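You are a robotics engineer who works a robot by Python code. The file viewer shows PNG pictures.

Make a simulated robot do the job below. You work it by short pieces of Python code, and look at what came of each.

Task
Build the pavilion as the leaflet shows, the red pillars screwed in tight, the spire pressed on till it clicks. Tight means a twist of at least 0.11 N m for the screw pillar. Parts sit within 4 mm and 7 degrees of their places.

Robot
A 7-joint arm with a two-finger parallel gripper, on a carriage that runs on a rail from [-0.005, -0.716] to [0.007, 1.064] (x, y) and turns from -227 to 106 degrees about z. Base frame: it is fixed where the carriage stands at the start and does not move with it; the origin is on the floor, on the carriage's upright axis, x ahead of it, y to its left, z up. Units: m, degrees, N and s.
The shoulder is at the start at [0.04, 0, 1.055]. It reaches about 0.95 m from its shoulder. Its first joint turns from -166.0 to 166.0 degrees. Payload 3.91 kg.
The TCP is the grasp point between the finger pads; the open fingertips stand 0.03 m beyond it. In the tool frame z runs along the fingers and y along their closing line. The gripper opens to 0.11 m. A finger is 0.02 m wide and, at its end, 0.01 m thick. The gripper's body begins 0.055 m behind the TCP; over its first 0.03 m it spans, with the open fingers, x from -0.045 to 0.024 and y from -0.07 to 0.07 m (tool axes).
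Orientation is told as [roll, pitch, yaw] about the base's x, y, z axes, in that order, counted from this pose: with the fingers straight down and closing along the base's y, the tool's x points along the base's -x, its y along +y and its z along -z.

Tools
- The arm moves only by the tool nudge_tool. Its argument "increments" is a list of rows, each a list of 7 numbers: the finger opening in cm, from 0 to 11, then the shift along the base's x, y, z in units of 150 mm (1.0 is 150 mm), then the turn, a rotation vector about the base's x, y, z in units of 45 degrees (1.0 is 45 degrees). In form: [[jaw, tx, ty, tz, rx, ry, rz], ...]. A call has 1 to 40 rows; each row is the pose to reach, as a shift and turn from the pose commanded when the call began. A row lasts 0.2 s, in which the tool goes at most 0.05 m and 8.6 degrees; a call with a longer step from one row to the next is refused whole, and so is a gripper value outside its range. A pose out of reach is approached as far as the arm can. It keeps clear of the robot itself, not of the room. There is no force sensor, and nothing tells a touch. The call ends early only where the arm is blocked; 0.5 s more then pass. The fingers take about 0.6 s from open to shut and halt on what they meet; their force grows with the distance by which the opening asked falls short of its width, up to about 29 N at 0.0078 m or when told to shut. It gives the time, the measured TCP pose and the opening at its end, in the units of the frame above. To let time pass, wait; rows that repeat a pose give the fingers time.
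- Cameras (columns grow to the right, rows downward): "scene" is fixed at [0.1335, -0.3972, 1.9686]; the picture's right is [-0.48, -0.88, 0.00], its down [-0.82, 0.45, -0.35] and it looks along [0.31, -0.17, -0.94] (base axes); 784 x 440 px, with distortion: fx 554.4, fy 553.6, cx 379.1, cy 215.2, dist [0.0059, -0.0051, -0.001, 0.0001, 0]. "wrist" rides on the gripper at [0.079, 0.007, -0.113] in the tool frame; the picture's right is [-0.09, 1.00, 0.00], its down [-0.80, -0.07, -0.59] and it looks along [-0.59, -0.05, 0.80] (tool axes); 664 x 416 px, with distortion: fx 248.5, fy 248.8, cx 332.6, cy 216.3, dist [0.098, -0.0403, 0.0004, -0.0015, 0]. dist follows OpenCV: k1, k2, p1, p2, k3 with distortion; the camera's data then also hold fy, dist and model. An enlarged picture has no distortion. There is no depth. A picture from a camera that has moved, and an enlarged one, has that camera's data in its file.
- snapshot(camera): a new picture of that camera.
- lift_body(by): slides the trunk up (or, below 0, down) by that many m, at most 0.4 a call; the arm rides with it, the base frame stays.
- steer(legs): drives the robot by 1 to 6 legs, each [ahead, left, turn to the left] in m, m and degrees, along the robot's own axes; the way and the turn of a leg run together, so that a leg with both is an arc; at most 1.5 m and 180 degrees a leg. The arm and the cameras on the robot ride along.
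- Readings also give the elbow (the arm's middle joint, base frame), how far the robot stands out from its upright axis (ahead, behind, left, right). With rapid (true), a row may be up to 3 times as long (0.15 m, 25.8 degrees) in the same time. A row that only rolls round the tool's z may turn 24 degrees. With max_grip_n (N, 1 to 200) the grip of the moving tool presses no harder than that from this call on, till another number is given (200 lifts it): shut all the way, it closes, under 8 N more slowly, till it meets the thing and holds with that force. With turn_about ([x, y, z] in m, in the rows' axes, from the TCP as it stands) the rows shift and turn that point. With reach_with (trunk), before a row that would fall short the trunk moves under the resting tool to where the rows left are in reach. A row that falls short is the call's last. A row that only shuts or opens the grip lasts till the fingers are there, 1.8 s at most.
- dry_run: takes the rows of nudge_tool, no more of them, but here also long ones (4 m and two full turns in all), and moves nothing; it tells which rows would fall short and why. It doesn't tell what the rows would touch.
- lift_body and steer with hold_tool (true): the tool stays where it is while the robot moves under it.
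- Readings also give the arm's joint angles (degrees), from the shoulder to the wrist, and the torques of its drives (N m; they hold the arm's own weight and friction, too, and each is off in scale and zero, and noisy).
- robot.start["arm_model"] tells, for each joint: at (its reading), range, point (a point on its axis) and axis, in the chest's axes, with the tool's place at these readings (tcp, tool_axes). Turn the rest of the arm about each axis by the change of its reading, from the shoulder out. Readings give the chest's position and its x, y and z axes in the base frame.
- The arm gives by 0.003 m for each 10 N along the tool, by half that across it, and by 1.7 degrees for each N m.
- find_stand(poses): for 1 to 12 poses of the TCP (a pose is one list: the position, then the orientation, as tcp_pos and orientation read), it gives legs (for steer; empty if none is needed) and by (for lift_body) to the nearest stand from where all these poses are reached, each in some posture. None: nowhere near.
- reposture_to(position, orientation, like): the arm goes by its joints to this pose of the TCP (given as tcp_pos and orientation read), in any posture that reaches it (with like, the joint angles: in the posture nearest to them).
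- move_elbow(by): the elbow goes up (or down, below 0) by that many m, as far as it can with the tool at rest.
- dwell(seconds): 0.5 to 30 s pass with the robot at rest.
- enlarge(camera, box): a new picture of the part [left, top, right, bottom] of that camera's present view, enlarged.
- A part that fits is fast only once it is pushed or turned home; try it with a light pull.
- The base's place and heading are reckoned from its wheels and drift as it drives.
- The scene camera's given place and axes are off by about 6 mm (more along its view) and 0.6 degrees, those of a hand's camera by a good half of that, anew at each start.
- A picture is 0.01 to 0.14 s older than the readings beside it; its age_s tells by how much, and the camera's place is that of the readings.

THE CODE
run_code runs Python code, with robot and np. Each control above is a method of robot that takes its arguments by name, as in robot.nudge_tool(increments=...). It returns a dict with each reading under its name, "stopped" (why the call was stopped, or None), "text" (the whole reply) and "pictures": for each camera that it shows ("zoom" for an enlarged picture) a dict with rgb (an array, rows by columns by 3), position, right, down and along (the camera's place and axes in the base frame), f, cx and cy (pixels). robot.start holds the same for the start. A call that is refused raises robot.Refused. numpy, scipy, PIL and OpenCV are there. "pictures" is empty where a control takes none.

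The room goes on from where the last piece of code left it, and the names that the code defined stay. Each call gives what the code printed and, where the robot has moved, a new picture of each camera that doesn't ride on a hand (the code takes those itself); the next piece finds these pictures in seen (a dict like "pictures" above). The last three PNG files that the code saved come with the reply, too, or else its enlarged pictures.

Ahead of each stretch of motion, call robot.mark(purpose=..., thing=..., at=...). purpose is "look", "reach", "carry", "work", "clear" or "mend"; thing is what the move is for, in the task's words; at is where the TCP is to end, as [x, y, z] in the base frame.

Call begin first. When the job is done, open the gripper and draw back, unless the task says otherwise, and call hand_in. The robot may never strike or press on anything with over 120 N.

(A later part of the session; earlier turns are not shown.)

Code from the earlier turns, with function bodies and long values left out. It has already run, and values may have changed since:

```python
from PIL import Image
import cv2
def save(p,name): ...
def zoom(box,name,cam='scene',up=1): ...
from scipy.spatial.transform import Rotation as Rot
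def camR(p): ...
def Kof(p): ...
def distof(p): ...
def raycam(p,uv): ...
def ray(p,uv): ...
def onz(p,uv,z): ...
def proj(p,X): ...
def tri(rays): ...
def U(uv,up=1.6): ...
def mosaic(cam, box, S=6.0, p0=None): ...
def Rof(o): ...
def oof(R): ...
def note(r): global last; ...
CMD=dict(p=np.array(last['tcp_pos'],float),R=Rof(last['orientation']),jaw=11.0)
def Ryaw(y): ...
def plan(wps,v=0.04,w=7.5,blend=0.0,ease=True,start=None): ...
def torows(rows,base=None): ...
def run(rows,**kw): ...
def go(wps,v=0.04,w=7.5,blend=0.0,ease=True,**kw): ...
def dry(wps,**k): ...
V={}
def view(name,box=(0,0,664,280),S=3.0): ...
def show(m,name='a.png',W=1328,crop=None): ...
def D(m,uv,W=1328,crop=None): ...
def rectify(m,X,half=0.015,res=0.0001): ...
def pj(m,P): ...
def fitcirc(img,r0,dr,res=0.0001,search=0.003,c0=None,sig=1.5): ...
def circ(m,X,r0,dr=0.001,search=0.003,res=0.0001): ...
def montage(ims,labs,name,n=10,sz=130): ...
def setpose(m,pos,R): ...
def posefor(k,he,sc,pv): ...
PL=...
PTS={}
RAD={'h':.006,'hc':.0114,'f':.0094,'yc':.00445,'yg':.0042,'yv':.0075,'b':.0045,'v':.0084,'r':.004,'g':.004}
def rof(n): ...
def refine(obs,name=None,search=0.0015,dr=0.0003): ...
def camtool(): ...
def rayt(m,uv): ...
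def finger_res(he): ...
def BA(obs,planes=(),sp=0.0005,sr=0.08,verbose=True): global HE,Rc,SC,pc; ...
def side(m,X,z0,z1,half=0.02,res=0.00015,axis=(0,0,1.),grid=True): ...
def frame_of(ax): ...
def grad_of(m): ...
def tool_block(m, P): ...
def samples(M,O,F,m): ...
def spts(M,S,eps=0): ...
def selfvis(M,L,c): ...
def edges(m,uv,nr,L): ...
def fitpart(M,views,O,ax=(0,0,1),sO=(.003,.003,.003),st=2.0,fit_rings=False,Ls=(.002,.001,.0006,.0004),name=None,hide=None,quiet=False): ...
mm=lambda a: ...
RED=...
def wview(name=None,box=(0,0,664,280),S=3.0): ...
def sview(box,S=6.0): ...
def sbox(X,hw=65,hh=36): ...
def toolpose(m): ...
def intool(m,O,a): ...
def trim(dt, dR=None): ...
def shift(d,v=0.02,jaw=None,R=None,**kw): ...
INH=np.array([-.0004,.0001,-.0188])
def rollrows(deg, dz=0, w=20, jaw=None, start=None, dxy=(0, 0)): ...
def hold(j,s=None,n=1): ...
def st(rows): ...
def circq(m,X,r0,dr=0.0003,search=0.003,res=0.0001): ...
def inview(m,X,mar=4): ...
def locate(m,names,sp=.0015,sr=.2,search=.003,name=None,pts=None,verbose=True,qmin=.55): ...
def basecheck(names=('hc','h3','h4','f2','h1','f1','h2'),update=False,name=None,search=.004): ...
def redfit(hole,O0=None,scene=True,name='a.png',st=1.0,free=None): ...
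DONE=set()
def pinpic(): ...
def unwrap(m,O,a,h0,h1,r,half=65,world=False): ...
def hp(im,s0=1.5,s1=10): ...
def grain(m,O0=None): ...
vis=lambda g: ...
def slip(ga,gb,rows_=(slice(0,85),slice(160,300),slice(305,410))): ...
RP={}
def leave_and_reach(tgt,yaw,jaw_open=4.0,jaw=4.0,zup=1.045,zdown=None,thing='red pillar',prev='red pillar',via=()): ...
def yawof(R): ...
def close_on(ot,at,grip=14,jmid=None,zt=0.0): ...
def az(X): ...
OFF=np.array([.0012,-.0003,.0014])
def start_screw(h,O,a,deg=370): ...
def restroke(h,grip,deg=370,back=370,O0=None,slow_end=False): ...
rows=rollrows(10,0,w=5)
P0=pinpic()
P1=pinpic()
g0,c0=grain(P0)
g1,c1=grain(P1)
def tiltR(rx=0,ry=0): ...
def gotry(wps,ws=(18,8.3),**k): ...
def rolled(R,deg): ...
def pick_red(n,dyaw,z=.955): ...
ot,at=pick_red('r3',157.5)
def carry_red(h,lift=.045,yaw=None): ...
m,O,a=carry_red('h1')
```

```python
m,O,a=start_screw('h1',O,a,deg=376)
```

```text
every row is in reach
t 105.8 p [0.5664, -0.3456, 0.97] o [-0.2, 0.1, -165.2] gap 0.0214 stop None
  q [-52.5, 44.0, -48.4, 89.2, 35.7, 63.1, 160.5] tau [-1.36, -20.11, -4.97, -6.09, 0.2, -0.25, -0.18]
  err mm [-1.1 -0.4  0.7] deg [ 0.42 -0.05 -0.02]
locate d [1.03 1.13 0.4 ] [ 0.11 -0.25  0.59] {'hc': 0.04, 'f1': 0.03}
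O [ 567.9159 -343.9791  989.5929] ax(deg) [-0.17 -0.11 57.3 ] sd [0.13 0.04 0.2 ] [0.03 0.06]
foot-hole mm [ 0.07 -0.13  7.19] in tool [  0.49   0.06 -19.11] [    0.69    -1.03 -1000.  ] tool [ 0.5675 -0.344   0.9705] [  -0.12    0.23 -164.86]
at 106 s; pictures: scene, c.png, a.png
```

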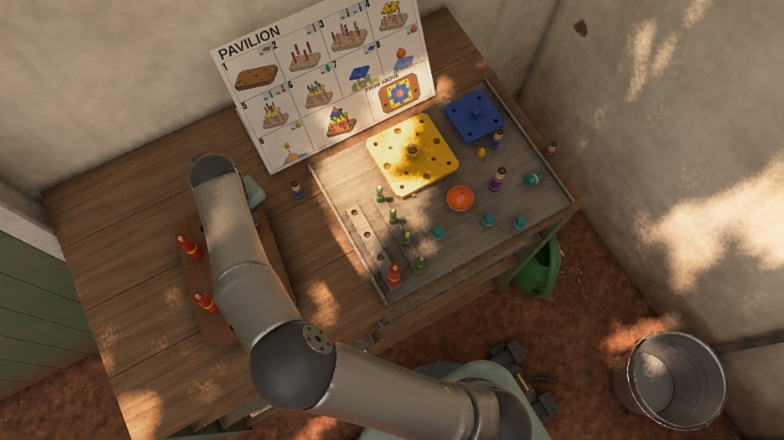

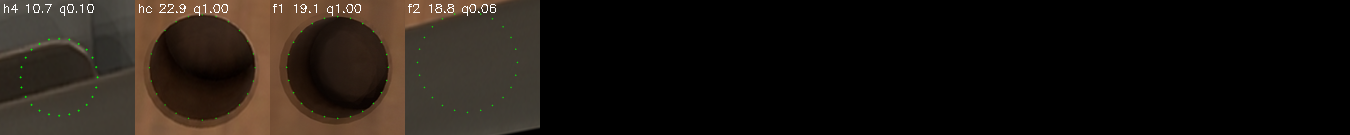

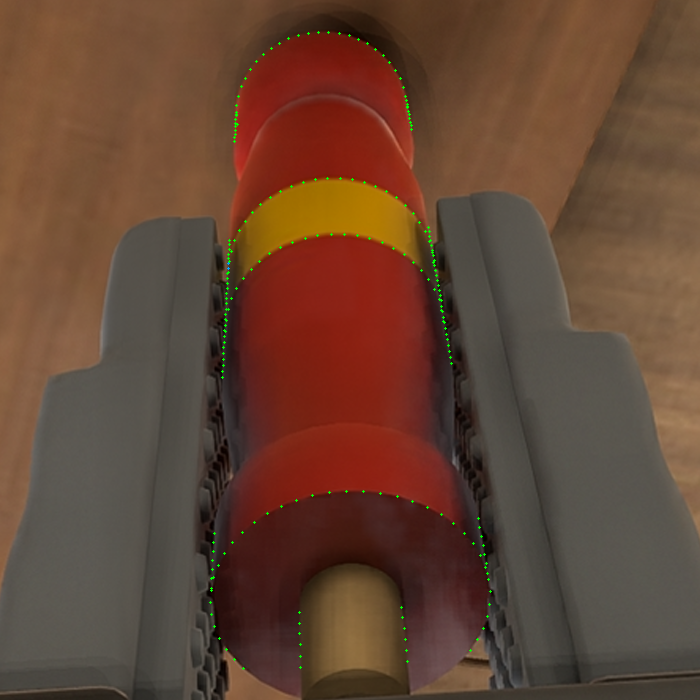

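```python
restroke('h1',14,deg=376,back=373)
m,O,a=redfit('h1',scene=False)
restroke('h1',22,deg=380,back=376,slow_end=True)
m,O,a=redfit('h1',scene=False)
ms=basecheck(('hc','h4','f1','f2'))
```

```text
t 110.1 p [0.5677, -0.3463, 0.9695] o [0.3, -0.1, -151.9] gap 0.0326 stop None
  q [3.5, 40.0, 36.5, 88.9, -26.5, 60.1, -168.3] tau [-0.49, -22.77, 6.62, -6.78, -0.06, -0.08, -0.2]
  err mm [ 0.2 -1.1 -1.3] deg [-0.11 -0.05  0.28]
in tool [ -1.08   0.5  -19.42] [   -5.4     6.1 -1000. ]
t 114.9 p [0.5684, -0.3478, 0.9667] o [0.0, 0.1, -168.5] gap 0.0211 stop None
  q [-52.4, 44.3, -48.3, 89.4, 35.9, 62.7, 163.5] tau [-2.05, -21.27, -4.91, -5.32, -0.03, 0.19, -0.19]
  err mm [ 1.  -2.4  0.4] deg [ 0.22 -0.1  -0.32]
locate d [ 0.68  2.07 -0.23] [ 0.16 -0.3   0.62] {'hc': 0.04, 'f1': 0.04}
O [ 567.5763 -344.1492  986.5406] ax(deg) [-0.37 -0.2  57.29] sd [0.15 0.04 0.22] [0.03 0.06]
foot-hole mm [ 0.07 -0.14  4.14] in tool [ -0.7    0.06 -19.71] [   -0.31    -0.14 -1000.  ] tool [ 0.5684 -0.3439  0.9668] [  -0.13    0.39 -167.81]
t 119.2 p [0.5674, -0.3458, 0.9683] o [0.3, -0.2, -151.8] gap 0.0322 stop None
  q [4.2, 40.4, 37.6, 89.2, -27.4, 59.9, -167.7] tau [-0.88, -22.47, 6.51, -6.87, -0.03, 0.02, -0.18]
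  err mm [ 0.  -0.4  0.5] deg [-0.16  0.04  0.38]
in tool [ -0.42   0.91 -18.64] [   -5.     4. -1000.]
t 124.8 p [0.5677, -0.3473, 0.9647] o [0.2, 0.1, -172.3] gap 0.0213 stop None
  q [-53.2, 45.3, -49.7, 89.4, 37.3, 63.0, 166.4] tau [-1.11, -21.07, -4.98, -5.18, 0.18, 0.08, 0.04]
  err mm [ 0.3 -1.8  1.3] deg [ 0.02 -0.13 -0.12]
locate d [ 1.28  3.6  -0.23] [ 0.25 -0.34  0.5 ] {'hc': 0.04, 'f1': 0.04}
O [ 567.6053 -344.0936  984.1101] ax(deg) [-0.35 -0.14 57.29] sd [0.16 0.03 0.23] [0.03 0.07]
foot-hole mm [ 0.07 -0.19  1.71] in tool [ -0.67   0.06 -19.72] [    1.66     1.96 -1000.  ] tool [ 0.5684 -0.3439  0.9644] [   0.02    0.47 -171.78]

too few ['hc 22.1 q0.04', 'h4 12.1 q0.00', 'f1 18.2 q0.31', 'f2 18.8 q0.06']
at 125 s; pictures: scene, c.png, a.png
```

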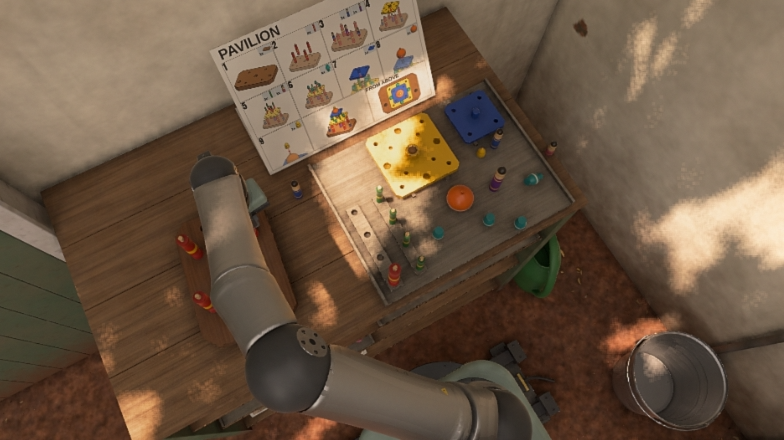

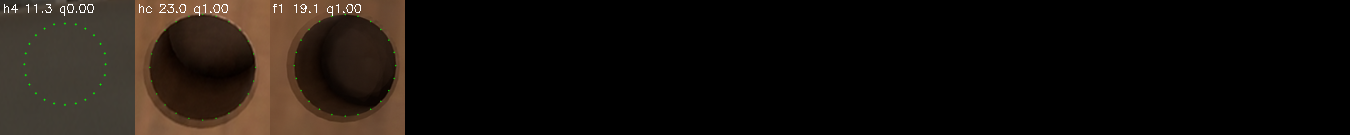

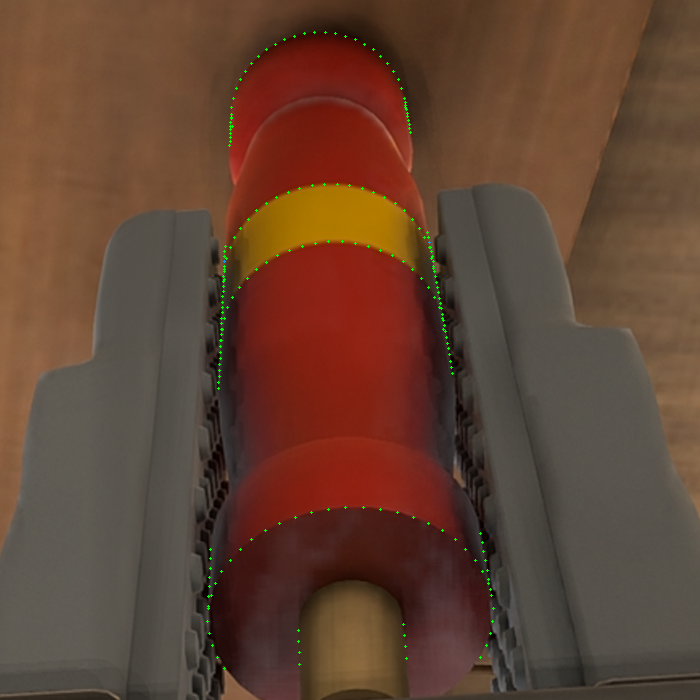

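```python
DONE.add('h1')
def pick_red(n,dyaw,z=.955,off=(0,0)):
    t=RP[n]; p=CMD['p'].copy(); R=CMD['R']; g=np.array([t[0]+off[0],t[1]+off[1]])
    robot.mark(purpose='clear',thing='red pillar',at=[float(p[0]),float(p[1]),1.045])
    run(hold(4.0))
    robot.mark(purpose='reach',thing='red pillar',at=[float(t[0]),float(t[1]),z])
    mid=(np.array([p[0],p[1],1.06])+[*g,1.06])/2
    wps=[([p[0],p[1],1.045],rolled(R,dyaw*.1),4.0,.035),(mid,rolled(R,dyaw*.53),None),([*g,1.04],rolled(R,dyaw*.95),None),([*g,z],rolled(R,dyaw),None,.03)]
    dry(wps,w=8.3)
    go(wps,w=8.3,blend=.7)
    m=wview(box=(220,90,440,265),S=6)
    O,a,_=fitpart(RED,[m],t,sO=(.002,.002,.001),st=.3,name='a.png',Ls=(.003,.002,.001,.0006,.0004))
    ot,at=intool(m,O,a); print('in tool',np.round(ot*1000,2),np.round(at*1000,1)); return ot,at
ot,at=pick_red('r4',180,off=(.0015,.0008))
ms=basecheck(('hc','h4','f1','f2'),update=True,name='c.png',search=.006)
```

```text
t 125.3 p [0.5667, -0.3465, 0.9626] o [0.2, 0.1, -172.4] gap 0.0402 stop None
  q [-53.3, 45.3, -49.6, 89.7, 37.5, 62.7, 166.5] tau [-1.02, -21.83, -6.34, -6.65, -0.13, 0.03, -0.25]
  err mm [-0.7 -1.  -0.8] deg [ 0.02 -0.13 -0.22]
26 rows; every row is in reach
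t 131.0 p [0.3457, -0.5497, 0.9551] o [-0.3, 0.5, 7.7] gap 0.0402 stop None
  q [-41.9, 6.6, -43.7, 139.6, 7.1, 36.1, -15.2] tau [-0.46, -8.05, 0.08, -5.4, 0.02, -0.03, -0.3]
  err mm [ 1.  -0.3  0.1] deg [-0.16  0.45 -0.12]
O [ 344.2475 -550.7203  971.9545] ax(deg) [ 0.13  0.09 57.3 ] sd [0.09 0.02 0.13] [0.02 0.04]
in tool [ -0.23  -1.53 -18.51] [    5.4    -4.7 -1000. ]
hc [-0.8  -1.36]; h4 [-1.35 -0.72]; f1 [-0.7  -2.49]; f2 [-0.33 -0.3 ]; 
turn -0.59 centre shift [-0.82 -1.36] res 0.05
at 131 s; pictures: scene, a.png, c.png
```

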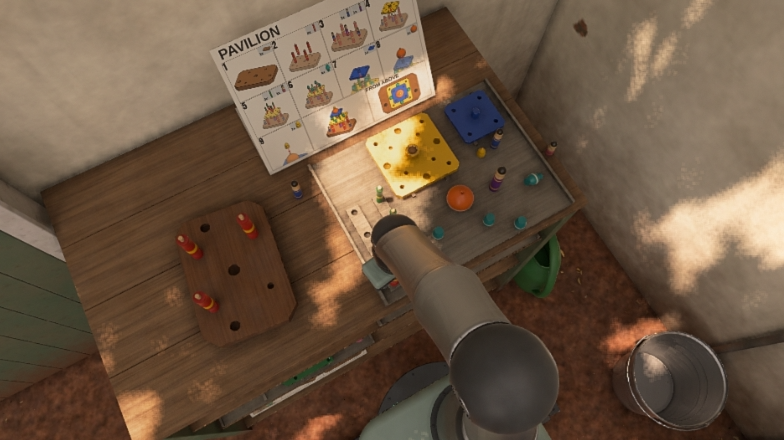

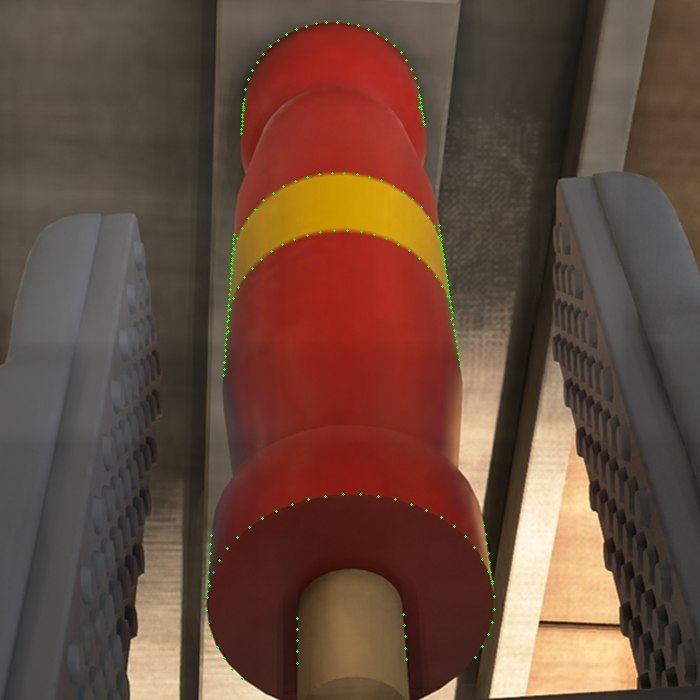

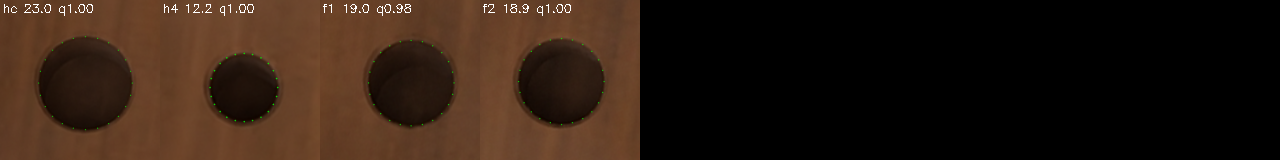

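```python
OFF=np.array([.0002,-.001,.001])
close_on(ot,at)
m,O,a=carry_red('h4',yaw=az(PTS['h4'])+187)
```

```text
t 132.5 p [0.3462, -0.5519, 0.9548] o [-0.1, -0.3, 8.0] gap 0.0213 stop None
  q [-41.4, 6.4, -43.7, 139.9, 7.5, 35.4, -16.5] tau [-0.93, -8.13, 0.49, -5.91, 0.0, -0.01, -0.23]
  err mm [ 1.  -1.1 -0.2] deg [-0.17 -0.04  0.18]
29 rows; every row is in reach
t 138.8 p [0.4529, -0.3304, 0.9835] o [0.2, 0.1, -145.9] gap 0.0213 stop None
  q [-1.3, 24.2, 32.3, 110.1, -16.8, 50.2, -172.2] tau [-1.12, -17.48, 3.75, -6.97, 0.04, 0.06, -0.27]
  err mm [1.  1.  0.9] deg [ 0.09 -0.2  -0.31]
locate d [ 1.42  0.86 -0.08] [ 0.05 -0.1   0.01] {'hc': 0.0, 'f2': 0.0}
O [ 452.0437 -330.3049 1000.6743] ax(deg) [-0.42 -0.12 57.29] sd [0.09 0.06 0.15] [0.04 0.05]
foot-hole mm [ 1.    0.32 18.3 ] in tool [ -0.28   0.07 -18.32] [  -5.51    1.2  -999.98] tool [ 0.4523 -0.3301  0.9824] [   0.2     0.09 -145.91]
at 139 s; pictures: scene, c.png, a.png
```

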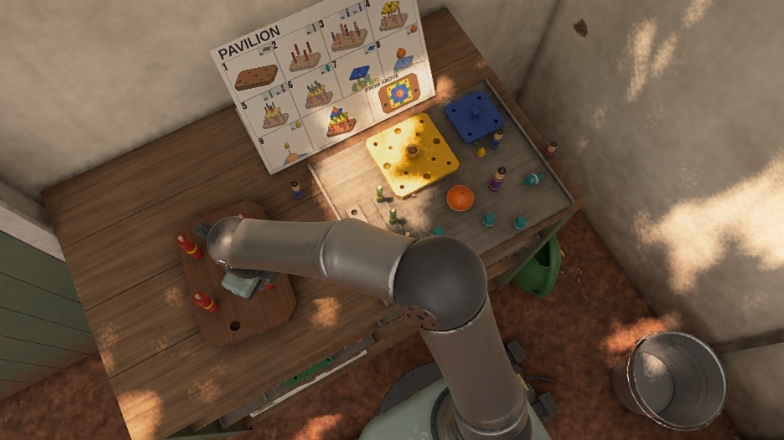

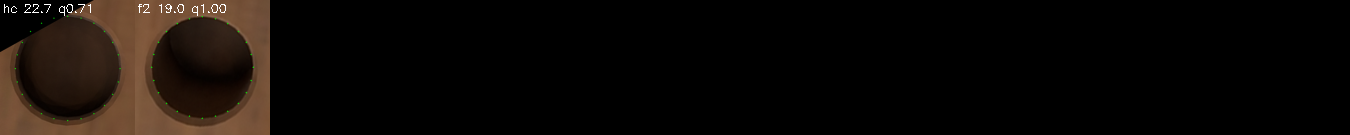

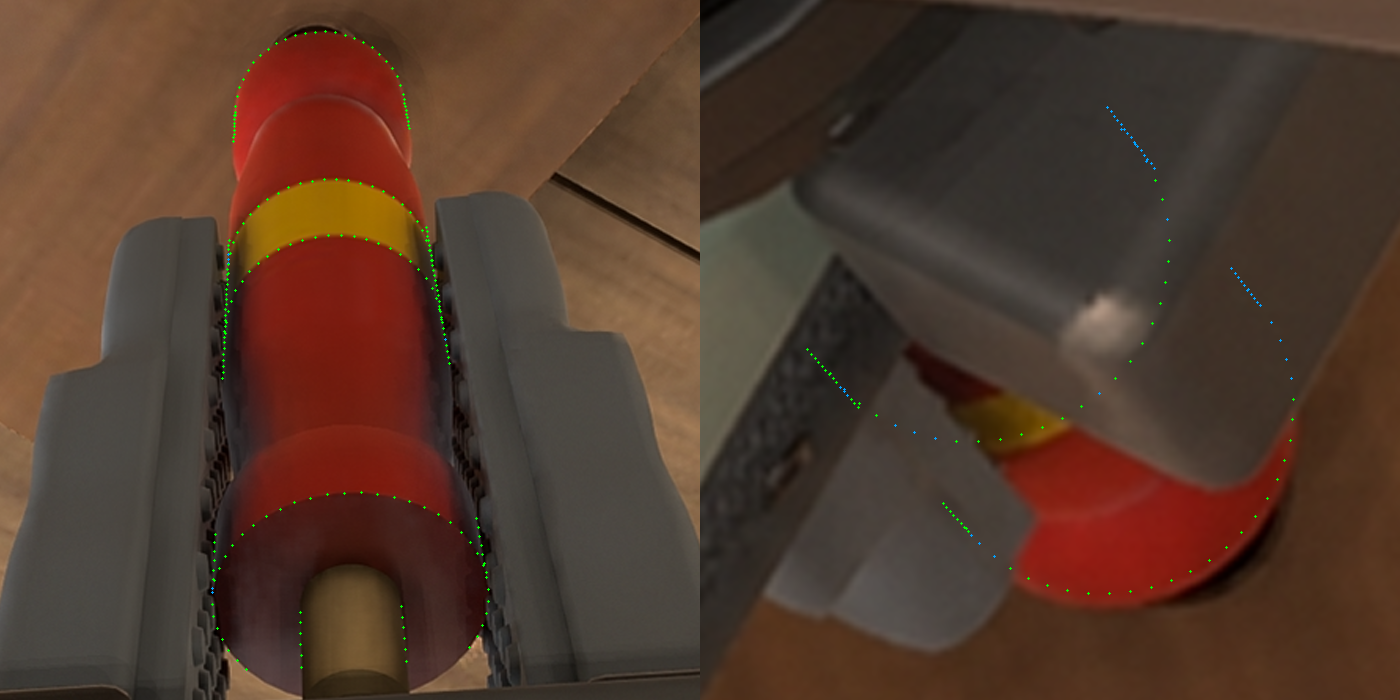

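```python
RAD['c']=.01097
def setcaps():
    for i in '1234':
        if 'h'+i in DONE: PTS['c'+i]=PTS['h'+i]+[0,0,.0970]
setcaps()
m=wview(box=(0,0,664,280),S=4); locate(m,['hc','f1','f2','c1','c2','c3'],name='c.png'); show(m,'b.png')
p,R=toolpose(m); O0=p+R@INH
O,a,_=fitpart(RED,[m],O0,sO=(.002,.002,.002),st=1,Ls=(.003,.002,.001,.0006,.0004)); print('foot-hole',(O-a*.09575-PTS['h4'])*1000)
ms=sview(sbox(PTS['h4']+[0,0,.03]))
O,a,_=fitpart(RED,[m,ms],O0,sO=(.002,.002,.002),st=1,name='a.png',Ls=(.003,.002,.001,.0006,.0004),hide=lambda m,P:(P[:,2]>O0[2]-.09)&('gap' not in m)); print('foot-hole',(O-a*.09575-PTS['h4'])*1000)
```

```text
locate d [ 1.2   0.92 -0.24] [ 0.05 -0.12  0.  ] {'hc': 0.0, 'f2': 0.0, 'c3': 0.0}
O [ 451.8999 -330.2044 1000.5784] ax(deg) [-0.46 -0.09 57.29] sd [0.11 0.08 0.19] [0.04 0.05]
foot-hole [ 0.9279  0.3712 18.205 ]
O [ 451.7693 -330.2992 1000.3357] ax(deg) [-0.48 -0.11 57.29] sd [0.11 0.08 0.18] [0.04 0.05]
foot-hole [ 0.8436  0.3146 17.9628]
at 139 s; pictures: c.png, b.png, a.png
```

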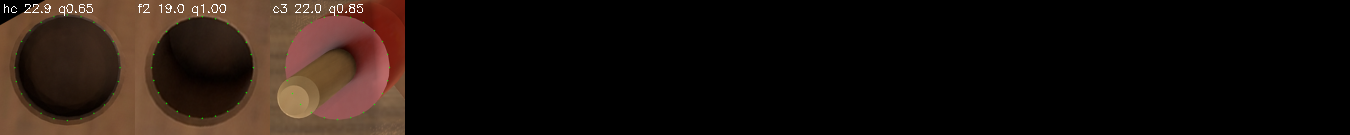

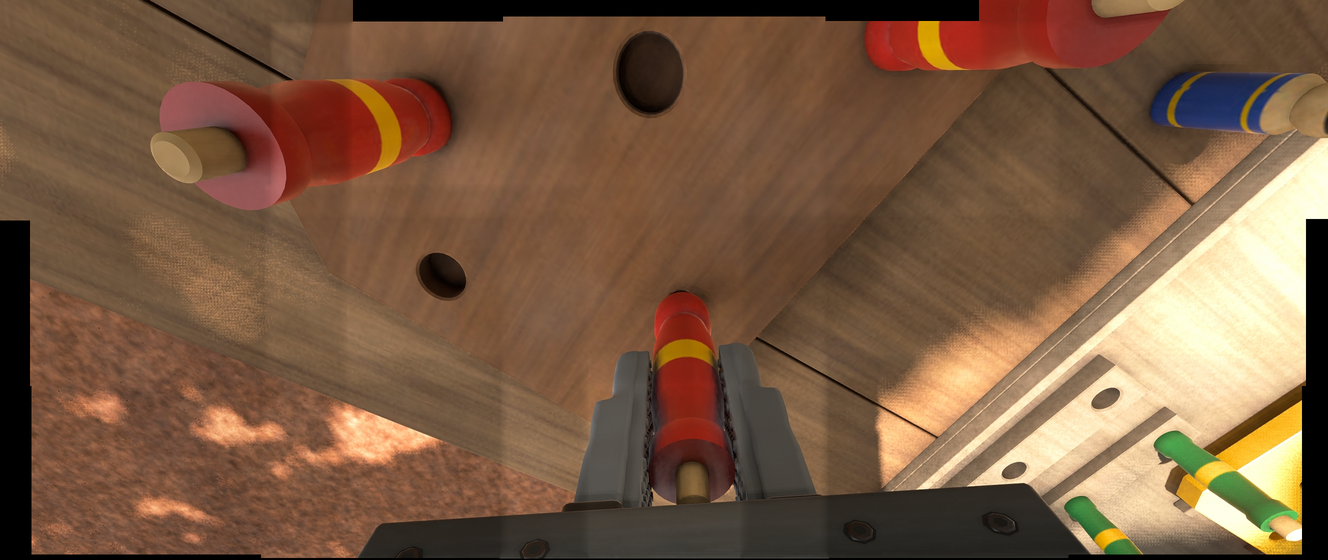

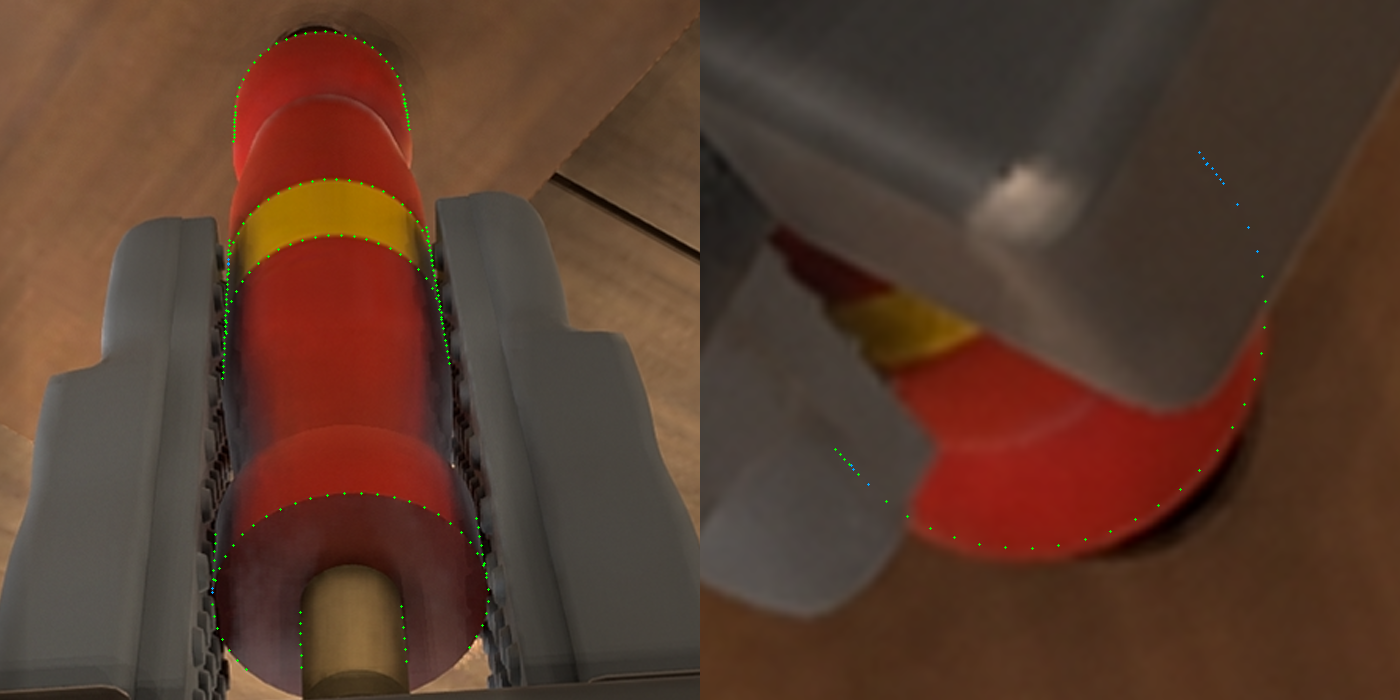

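```python
def redfit(hole,O0=None,scene=True,name='a.png',st=1.0,free=None):
    m=wview(box=(0,0,664,280),S=4); locate(m,free or [n for n in PL[0] if n not in DONE and n!=hole]+['c'+n[1] for n in DONE if n[0]=='h' and n!='hc'],name='c.png')
    p,R=toolpose(m); O0=p+R@INH if O0 is None else O0
    O,a,_=fitpart(RED,[m],O0,sO=(.002,.002,.002),st=st,name=name,Ls=(.003,.002,.001,.0006,.0004))
    print('foot-hole mm',np.round((O-a*.09575-PTS[hole])*1000,2),'in tool',*[np.round(x*1000,2) for x in intool(m,O,a)],'tool',p,np.round(oof(R),2))
    return m,O,a
m,O,a=start_screw('h4',O+[-.0002,-.0001,-.0004],a,deg=376)
```

```text
every row is in reach
t 143.6 p [0.4515, -0.3328, 0.9714] o [0.0, -0.1, -161.3] gap 0.0213 stop None
  q [-64.5, 29.1, -46.5, 110.8, 26.9, 51.5, 165.4] tau [-0.17, -14.99, -5.02, -4.8, -0.56, 0.2, -0.19]
  err mm [ 0.2 -1.2  0.9] deg [0.17 0.1  0.29]
locate d [0.96 0.71 0.23] [-0.05  0.    0.24] {'hc': 0.01, 'f2': 0.02, 'c3': 0.01}
O [ 451.5666 -330.6345  989.4399] ax(deg) [-0.14 -0.09 57.3 ] sd [0.13 0.05 0.19] [0.03 0.06]
foot-hole mm [ 0.07 -0.06  7.06] in tool [ -0.15   0.05 -18.37] [  -3.23    0.23 -999.99] tool [ 0.4517 -0.3305  0.9711] [  -0.02   -0.02 -161.14]
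at 144 s; pictures: scene, c.png, a.png
```

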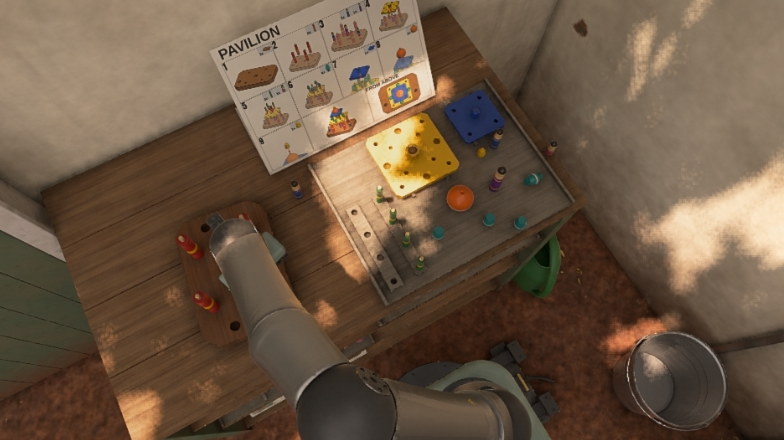

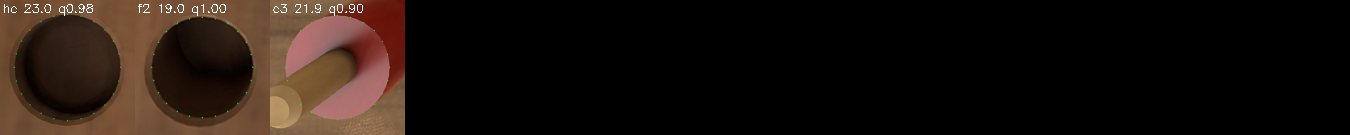

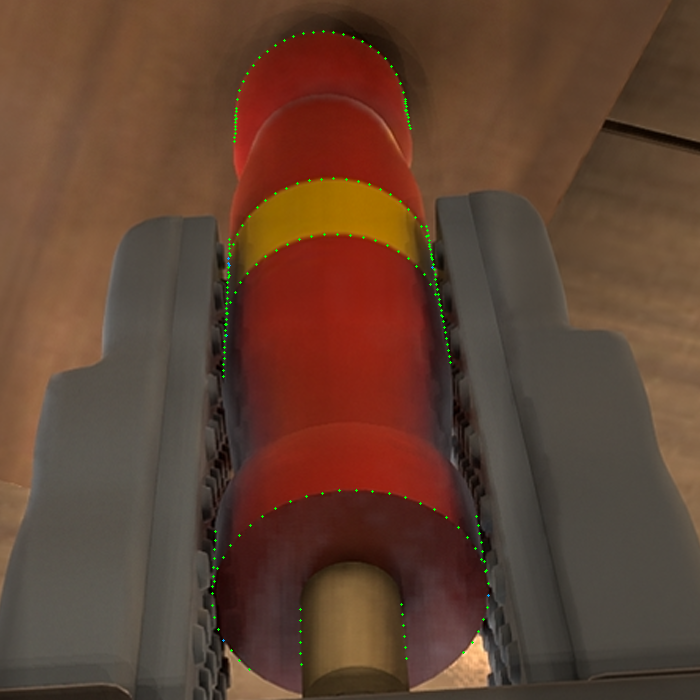

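```python
restroke('h4',14,deg=375,back=373)
m,O,a=redfit('h4')
restroke('h4',22,deg=378,back=375,slow_end=True)
m,O,a=redfit('h4')
```

```text
t 147.7 p [0.4511, -0.3327, 0.9714] o [0.0, -0.1, -148.2] gap 0.032 stop None
  q [0.7, 25.5, 34.8, 111.0, -18.9, 49.2, -168.0] tau [-0.67, -17.54, 4.44, -6.56, 0.01, -0.05, -0.17]
  err mm [-0.2 -1.1 -0.6] deg [0.15 0.09 0.39]
in tool [  1.24  -0.27 -18.42] [   -2.9     0.6 -1000. ]
t 152.5 p [0.4519, -0.3316, 0.9674] o [0.0, 0.2, -163.7] gap 0.0209 stop None
  q [-65.4, 29.9, -47.6, 111.0, 28.3, 51.2, 166.7] tau [-0.19, -14.8, -3.95, -4.7, -0.52, 0.3, -0.15]
  err mm [ 0.4 -0.2 -0.1] deg [ 0.26 -0.19 -0.11]
locate d [-0.63  0.67  0.57] [-0.05  0.02  0.13] {'hc': 0.01, 'f2': 0.01, 'c3': 0.01}
O [ 451.6095 -330.5985  986.4317] ax(deg) [-0.14 -0.09 57.3 ] sd [0.15 0.04 0.22] [0.03 0.06]
foot-hole mm [ 0.11 -0.03  4.06] in tool [ -0.08   0.06 -18.28] [    0.14    -0.14 -1000.  ] tool [ 0.4517 -0.3305  0.9682] [  -0.05    0.17 -163.54]
t 156.8 p [0.4507, -0.3309, 0.968] o [0.0, 0.0, -148.2] gap 0.0323 stop None
  q [0.4, 26.0, 34.6, 110.9, -19.3, 49.0, -167.7] tau [-1.35, -17.07, 4.28, -6.63, -0.09, -0.09, -0.14]
  err mm [-0.8  0.5 -1. ] deg [0.2  0.   0.39]
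in tool [  0.13  -0.02 -18.88] [   -4.3     1.5 -1000. ]
t 162.1 p [0.4518, -0.3331, 0.9641] o [0.0, -0.2, -166.5] gap 0.0216 stop None
  q [-67.7, 32.1, -51.3, 110.9, 31.6, 52.4, 166.8] tau [-0.77, -15.5, -4.51, -5.75, 0.15, -0.01, -0.02]
  err mm [ 0.3 -1.7 -0.5] deg [0.15 0.19 0.09]
locate d [1.48 1.65 0.37] [-0.15 -0.03  0.4 ] {'hc': 0.02, 'f2': 0.04, 'c3': 0.01}
O [ 451.921  -330.3887  984.001 ] ax(deg) [ 0.01  0.   57.3 ] sd [0.15 0.04 0.22] [0.03 0.06]
foot-hole mm [0.17 0.03 1.62] in tool [ -1.23   0.12 -19.66] [  -3.09    1.19 -999.99] tool [ 0.453  -0.33    0.9643] [   0.07   -0.19 -166.2 ]
at 162 s; pictures: scene, c.png, a.png
```

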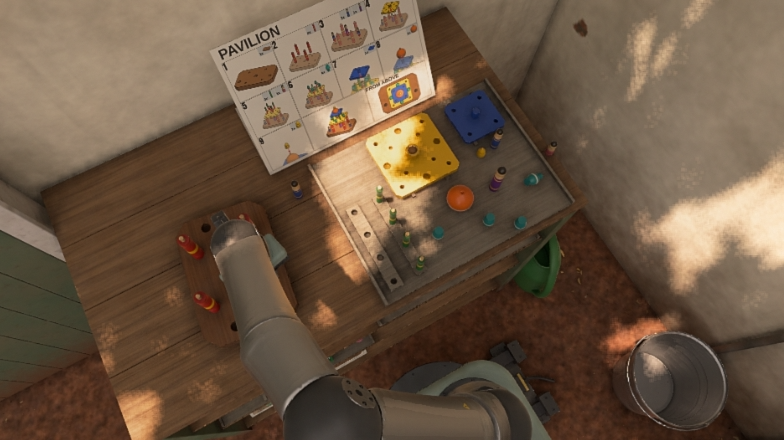

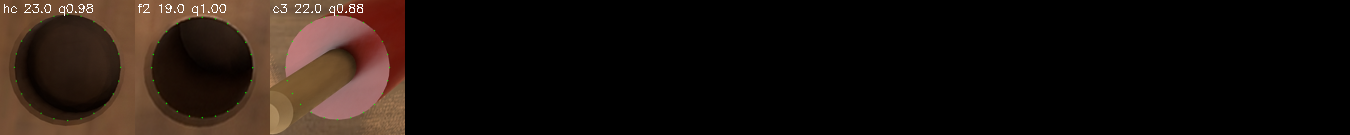

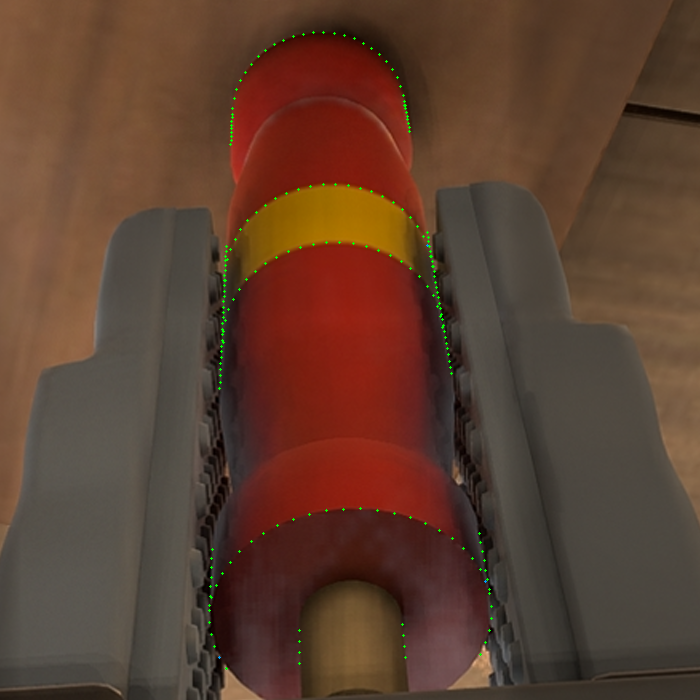

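```python
DONE.add('h4')
FG={}
for n,o in {'purple':[('A',(729,373)),('S',(1011,300))],'blue2':[('A',(631,453)),('S',(1004,185))],'pink':[('A',(491,333)),('S',(1166,221))],'blue1':[('C',(447,131)),('S',(389,341)),('D',(1243,386))]}.items():
    FG[n],e=tri([ray(V[k],D(V[k],uv,1290 if k=='S' else 1328)) for k,uv in o]); print(n,FG[n],e)
ims=[side(V['C'],FG['purple'],.845,.97),side(V['A'],FG['purple'],.845,.97),side(V['D'],FG['blue1'],.845,.97),side(V['A'],FG['blue2'],.845,.97),side(V['A'],FG['pink'],.845,.97)]
Image.fromarray(np.hstack(ims)).save('a.png')
ims=[side(V['S'],FG[n],.82,.97) for n in FG]
Image.fromarray(np.hstack(ims)).save('b.png')
```

```text
purple [ 0.4191 -0.8423  0.9525] [np.float64(0.0005039195551727079), np.float64(0.000503919555172603)]
blue2 [ 0.5029 -0.8978  0.9288] [np.float64(3.896990791670438e-05), np.float64(3.8969907916540275e-05)]
pink [ 0.4332 -0.9992  0.8955] [np.float64(0.00038518899072646626), np.float64(0.0003851889907268668)]
blue1 [ 0.6118 -0.4679  0.9202] [np.float64(0.00020841899154106495), np.float64(0.00112609836638393), np.float64(0.0009641272139736715)]
at 162 s; pictures: a.png, b.png
```

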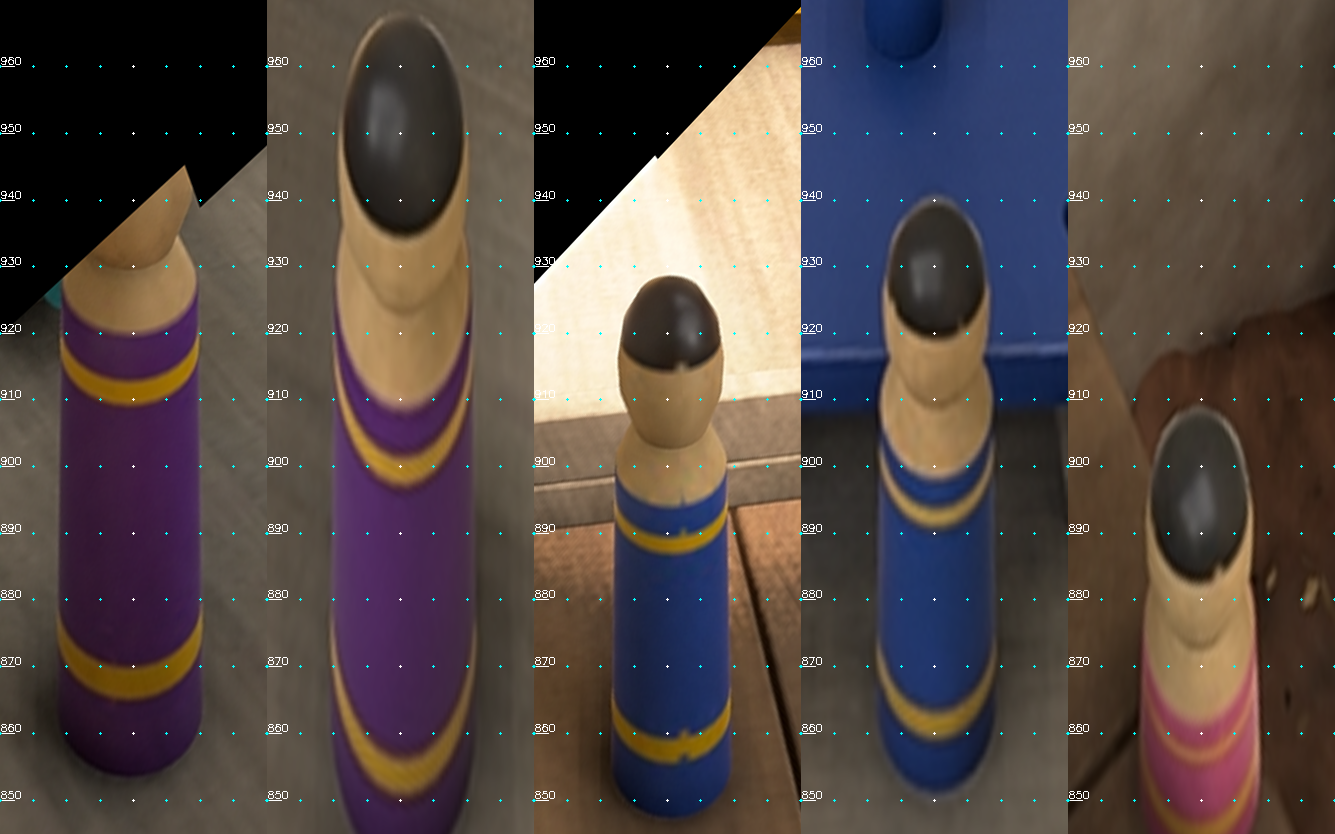

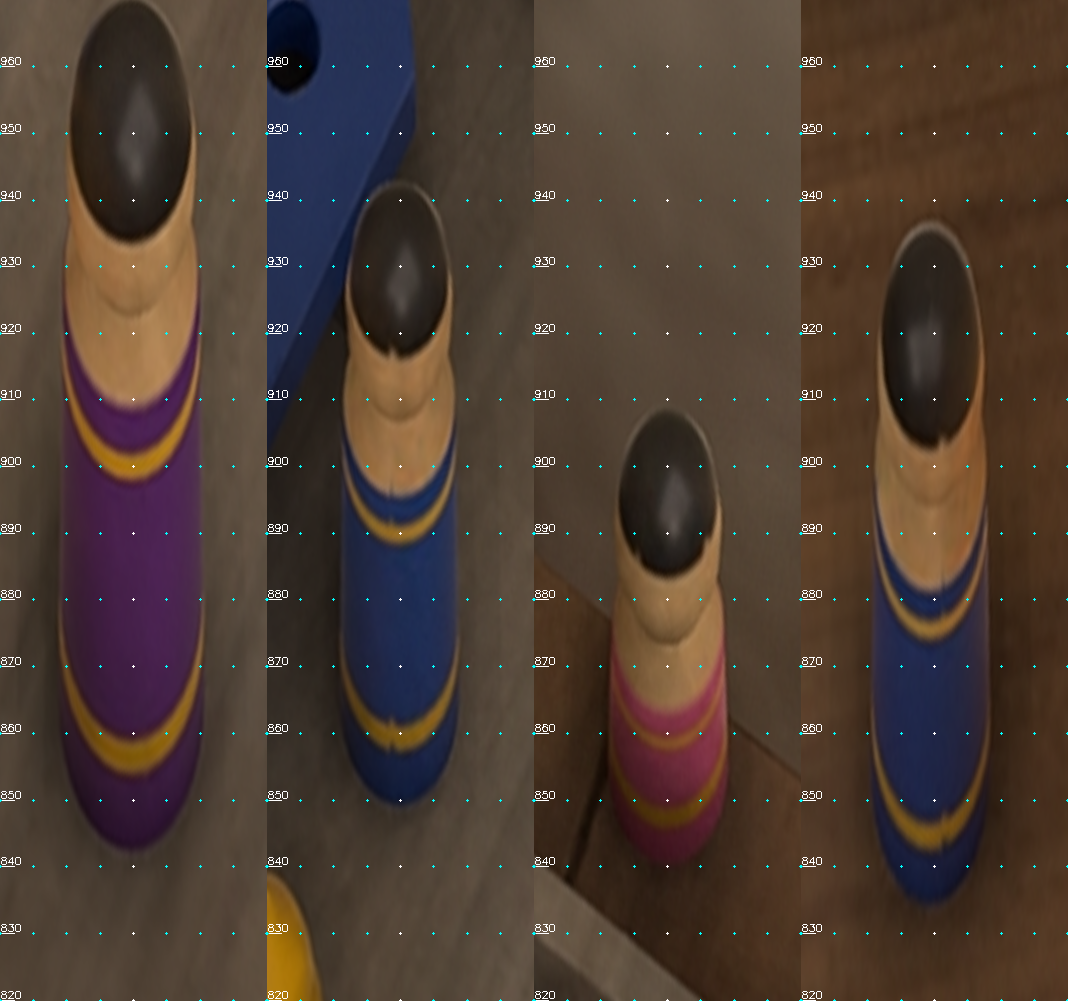

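```python
LL=(.002,.0012,.0008,.0005,.0004)
PUR=dict(prof=mm([(0,10.9),(64,10.2),(68,9.5),(72,6),(76,7.5),(83,9.5),(90,8),(95,0)]),rings=mm([(0,10.9),(11.3,10.8),(15.8,10.75),(53.6,10.4),(57.4,10.35),(64,10.2),(87,9.1)]),sil=mm([(2,62,10.9,10.25)]))
Op,a,M1=fitpart(PUR,[V['A'],V['C'],V['S']],[.419,-.8423,.864],sO=(.003,.003,.0005),st=.1,fit_rings=True,name='a.png',Ls=LL)
BLU=dict(prof=mm([(0,9),(44.5,8.4),(48,7.5),(51,5),(54,6),(61,7.8),(67,6.5),(71.5,0)]),rings=mm([(0,9),(8,8.9),(11.6,8.85),(38,8.5),(40.3,8.45),(44.7,8.4),(64,7.5)]),sil=mm([(2,43,9,8.4)]))
Ob1,a,M2=fitpart(BLU,[V['D'],V['C'],V['S']],[.6118,-.4675,.8557],sO=(.003,.003,.0005),st=.1,fit_rings=True,name='b.png',Ls=LL)
Ob2,a,M3=fitpart(BLU,[V['A'],V['S']],[.5029,-.8978,.864],sO=(.003,.003,.002),st=.1,fit_rings=True,name='c.png',Ls=LL)
```

```text
O [ 419.7576 -842.505   863.8579] ax(deg) [-0.03 -0.02 57.3 ] sd [0.04 0.04 0.41] [0.05 0.05]
[[0.76, 10.86], [12.14, 10.9], [16.51, 10.65], [54.21, 10.31], [57.5, 10.08], [63.89, 9.95], [86.38, 8.99]]
O [ 611.4484 -467.2316  855.9099] ax(deg) [ 0.   -0.04 57.3 ] sd [0.03 0.04 0.41] [0.05 0.05]
[[0.73, 8.97], [8.77, 8.99], [12.14, 8.83], [38.59, 8.53], [40.57, 8.15], [45.14, 8.33], [64.21, 7.42]]
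O [ 503.5095 -898.0259  863.8792] ax(deg) [-0.02 -0.   57.3 ] sd [0.07 0.06 0.7 ] [0.07 0.08]
[[0.59, 8.9], [8.46, 8.93], [12.18, 8.8], [38.42, 8.55], [38.5, 8.58], [45.2, 8.41], [63.73, 7.16]]
at 162 s; pictures: a.png, b.png, c.png
```

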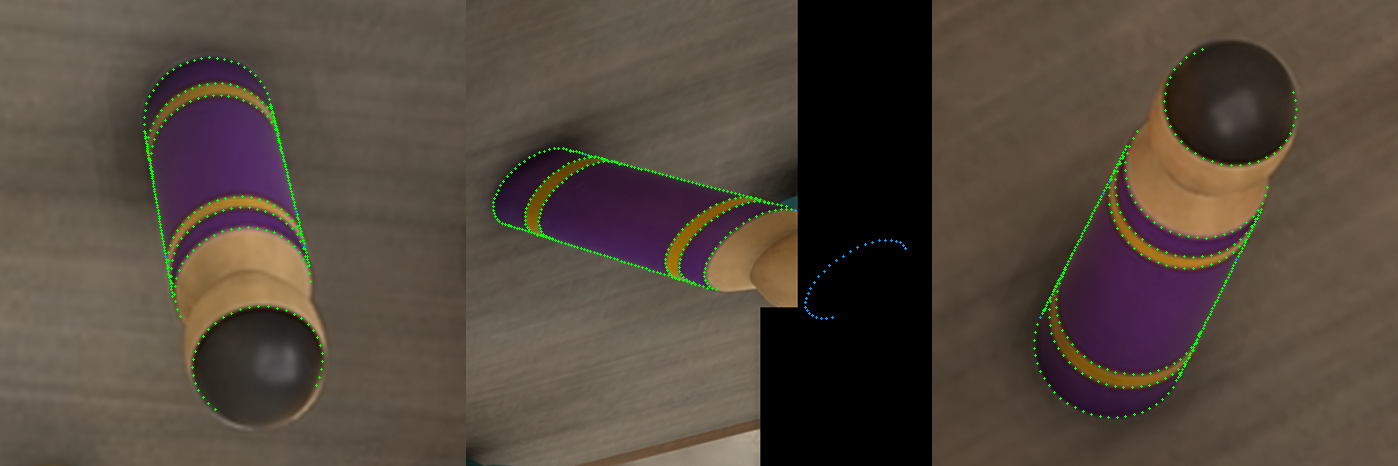

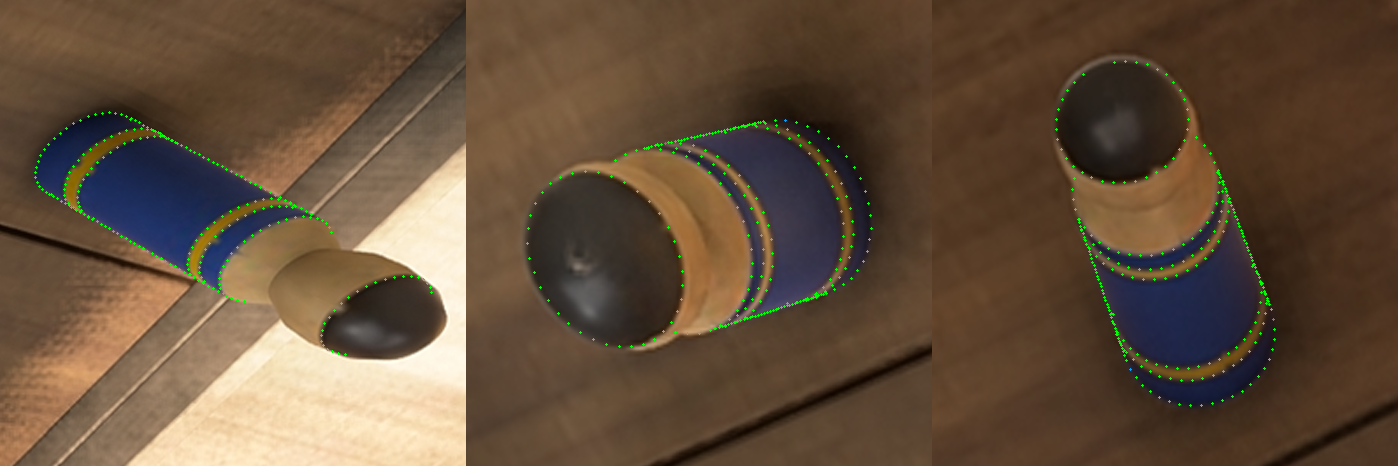

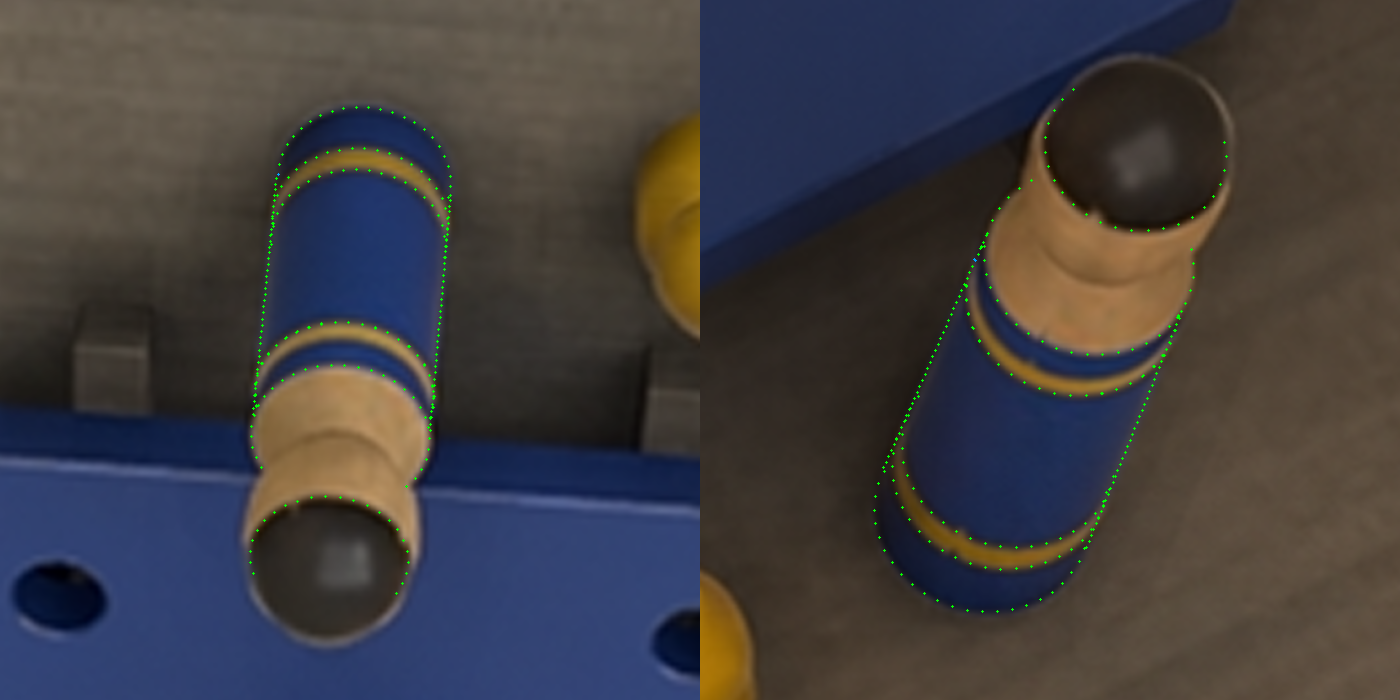

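```python
PUR['rings']=mm([(.75,10.87),(12.1,10.85),(16.5,10.7),(54.2,10.3),(57.5,10.15),(63.9,10.0),(86.4,9.0)]); PUR['sil']=mm([(2,62,10.9,10.1)])
BLU['rings']=mm([(.7,8.95),(8.7,8.95),(12.15,8.83),(38.5,8.52),(40.9,8.35),(45.15,8.33),(64.1,7.4)]); BLU['sil']=mm([(2,43,9,8.4)])
# depth of the figure holes from the last wrist view
for n,r_ in (('f2',.0095),('hc',.0115)):
    sc=[]
    for d in np.arange(.006,.02,.0005):
        X=PTS[n]-[0,0,d]; u=(PTS[n]-m['position'])[:2]; ph=np.arctan2(u[1],u[0]); th=ph+np.linspace(-.9,.9,25)
        f=grad_of(m); g=lambda rr:cv2.remap(f,*pj(m,X+rr*np.stack([np.cos(th),np.sin(th),0*th],-1)).astype(np.float32).T[:,None,:],cv2.INTER_LINEAR)[0].mean()
        sc.append((round(d*1000,1),round(float(g(r_)),3)))
    print(n,min(sc,key=lambda x:x[1]))
setcaps()
def yawpath(y0,y1,pts,fr,jaws=None,vs=None):
    return [(p,Ryaw(y0+(y1-y0)*f),None if jaws is None else jaws[i])+((vs[i],) if vs and vs[i] else ()) for i,(p,f) in enumerate(zip(pts,fr))]
def release(jaw,thing,zup,**k):
    p=CMD['p']; robot.mark(purpose='clear',thing=thing,at=[float(p[0]),float(p[1]),float(zup)]); return run(hold(jaw),**k)
def reach(t,yaw,jaw,thing,zup,zover,dyaw=None,zmid=None,vdown=.03,via=None):
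    p=CMD['p'].copy(); y0=yawof(CMD['R']); dy=(yaw-y0+180)%360-180 if dyaw is None else dyaw
    robot.mark(purpose='reach',thing=thing,at=[float(x) for x in t])
    a_=np.array([p[0],p[1],zup]); b_=np.array([t[0],t[1],zover]); mid=(a_+b_)/2; mid[2]=zmid or max(zup,zover)+.01
    if via is not None: mid=np.array(via,float)
    wps=yawpath(y0,y0+dy,[a_,mid,b_,t],[0,.52,1,1],[None,jaw,jaw,jaw],[.035,.045,.045,vdown])
    dry(wps,w=8.3); return go(wps,w=8.3,blend=.7)
def seepart(M,O0,ax=(0,0,1),box=(220,90,440,265),st=.3,sO=(.002,.002,.001),name='a.png',S=6,Ls=(.003,.002,.001,.0006,.0004)):
    m=wview(box=box,S=S); O,a,_=fitpart(M,[m],O0,ax,sO=sO,st=st,name=name,Ls=Ls)
    ot,at=intool(m,O,a); print('in tool',np.round(ot*1000,2),np.round(at*1000,1)); return m,ot,at
release(3.6,'red pillar',1.04)
reach(Ob1+[0,0,.064+.001],-70,3.4,'blue figure',1.042,1.0,zmid=1.045)
m,ot,at=seepart(BLU,Ob1)
ms=basecheck(('hc','f1','f2'),update=True)
```

```text
f2 (np.float64(12.5), 3.39)
hc (np.float64(14.5), 3.417)
t 162.7 p [0.4521, -0.3315, 0.9636] o [0.0, -0.2, -166.6] gap 0.0366 stop None
  q [-67.7, 32.2, -51.2, 111.0, 31.7, 52.2, 166.8] tau [-0.84, -17.22, -4.53, -6.2, -0.08, -0.05, -0.2]
  err mm [ 0.6 -0.1 -1. ] deg [ 0.15  0.19 -0.01]
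19 rows; every row is in reach
t 166.8 p [0.6106, -0.4687, 0.9203] o [-0.3, 0.0, -70.0] gap 0.0343 stop None
  q [-30.9, 45.5, -34.7, 87.8, 29.1, 56.3, 57.4] tau [-1.26, -23.73, -4.02, -6.51, 0.03, -0.01, -0.17]
  err mm [-0.8 -1.5 -0.6] deg [-0.1   0.28 -0.  ]
O [ 612.5242 -467.6874  855.267 ] ax(deg) [ 0.25 -0.61 57.29] sd [0.04 0.1  0.24] [0.11 0.06]
in tool [-0.62  2.33 65.39] [ -11.7   -6.5 -999.9]
hc [-1.14 -1.21]; f1 [-1.18 -1.45]; f2 [-1.02 -1.  ]; 
turn -0.13 centre shift [-1.16 -1.21] res 0.06
at 167 s; pictures: scene, a.png
```

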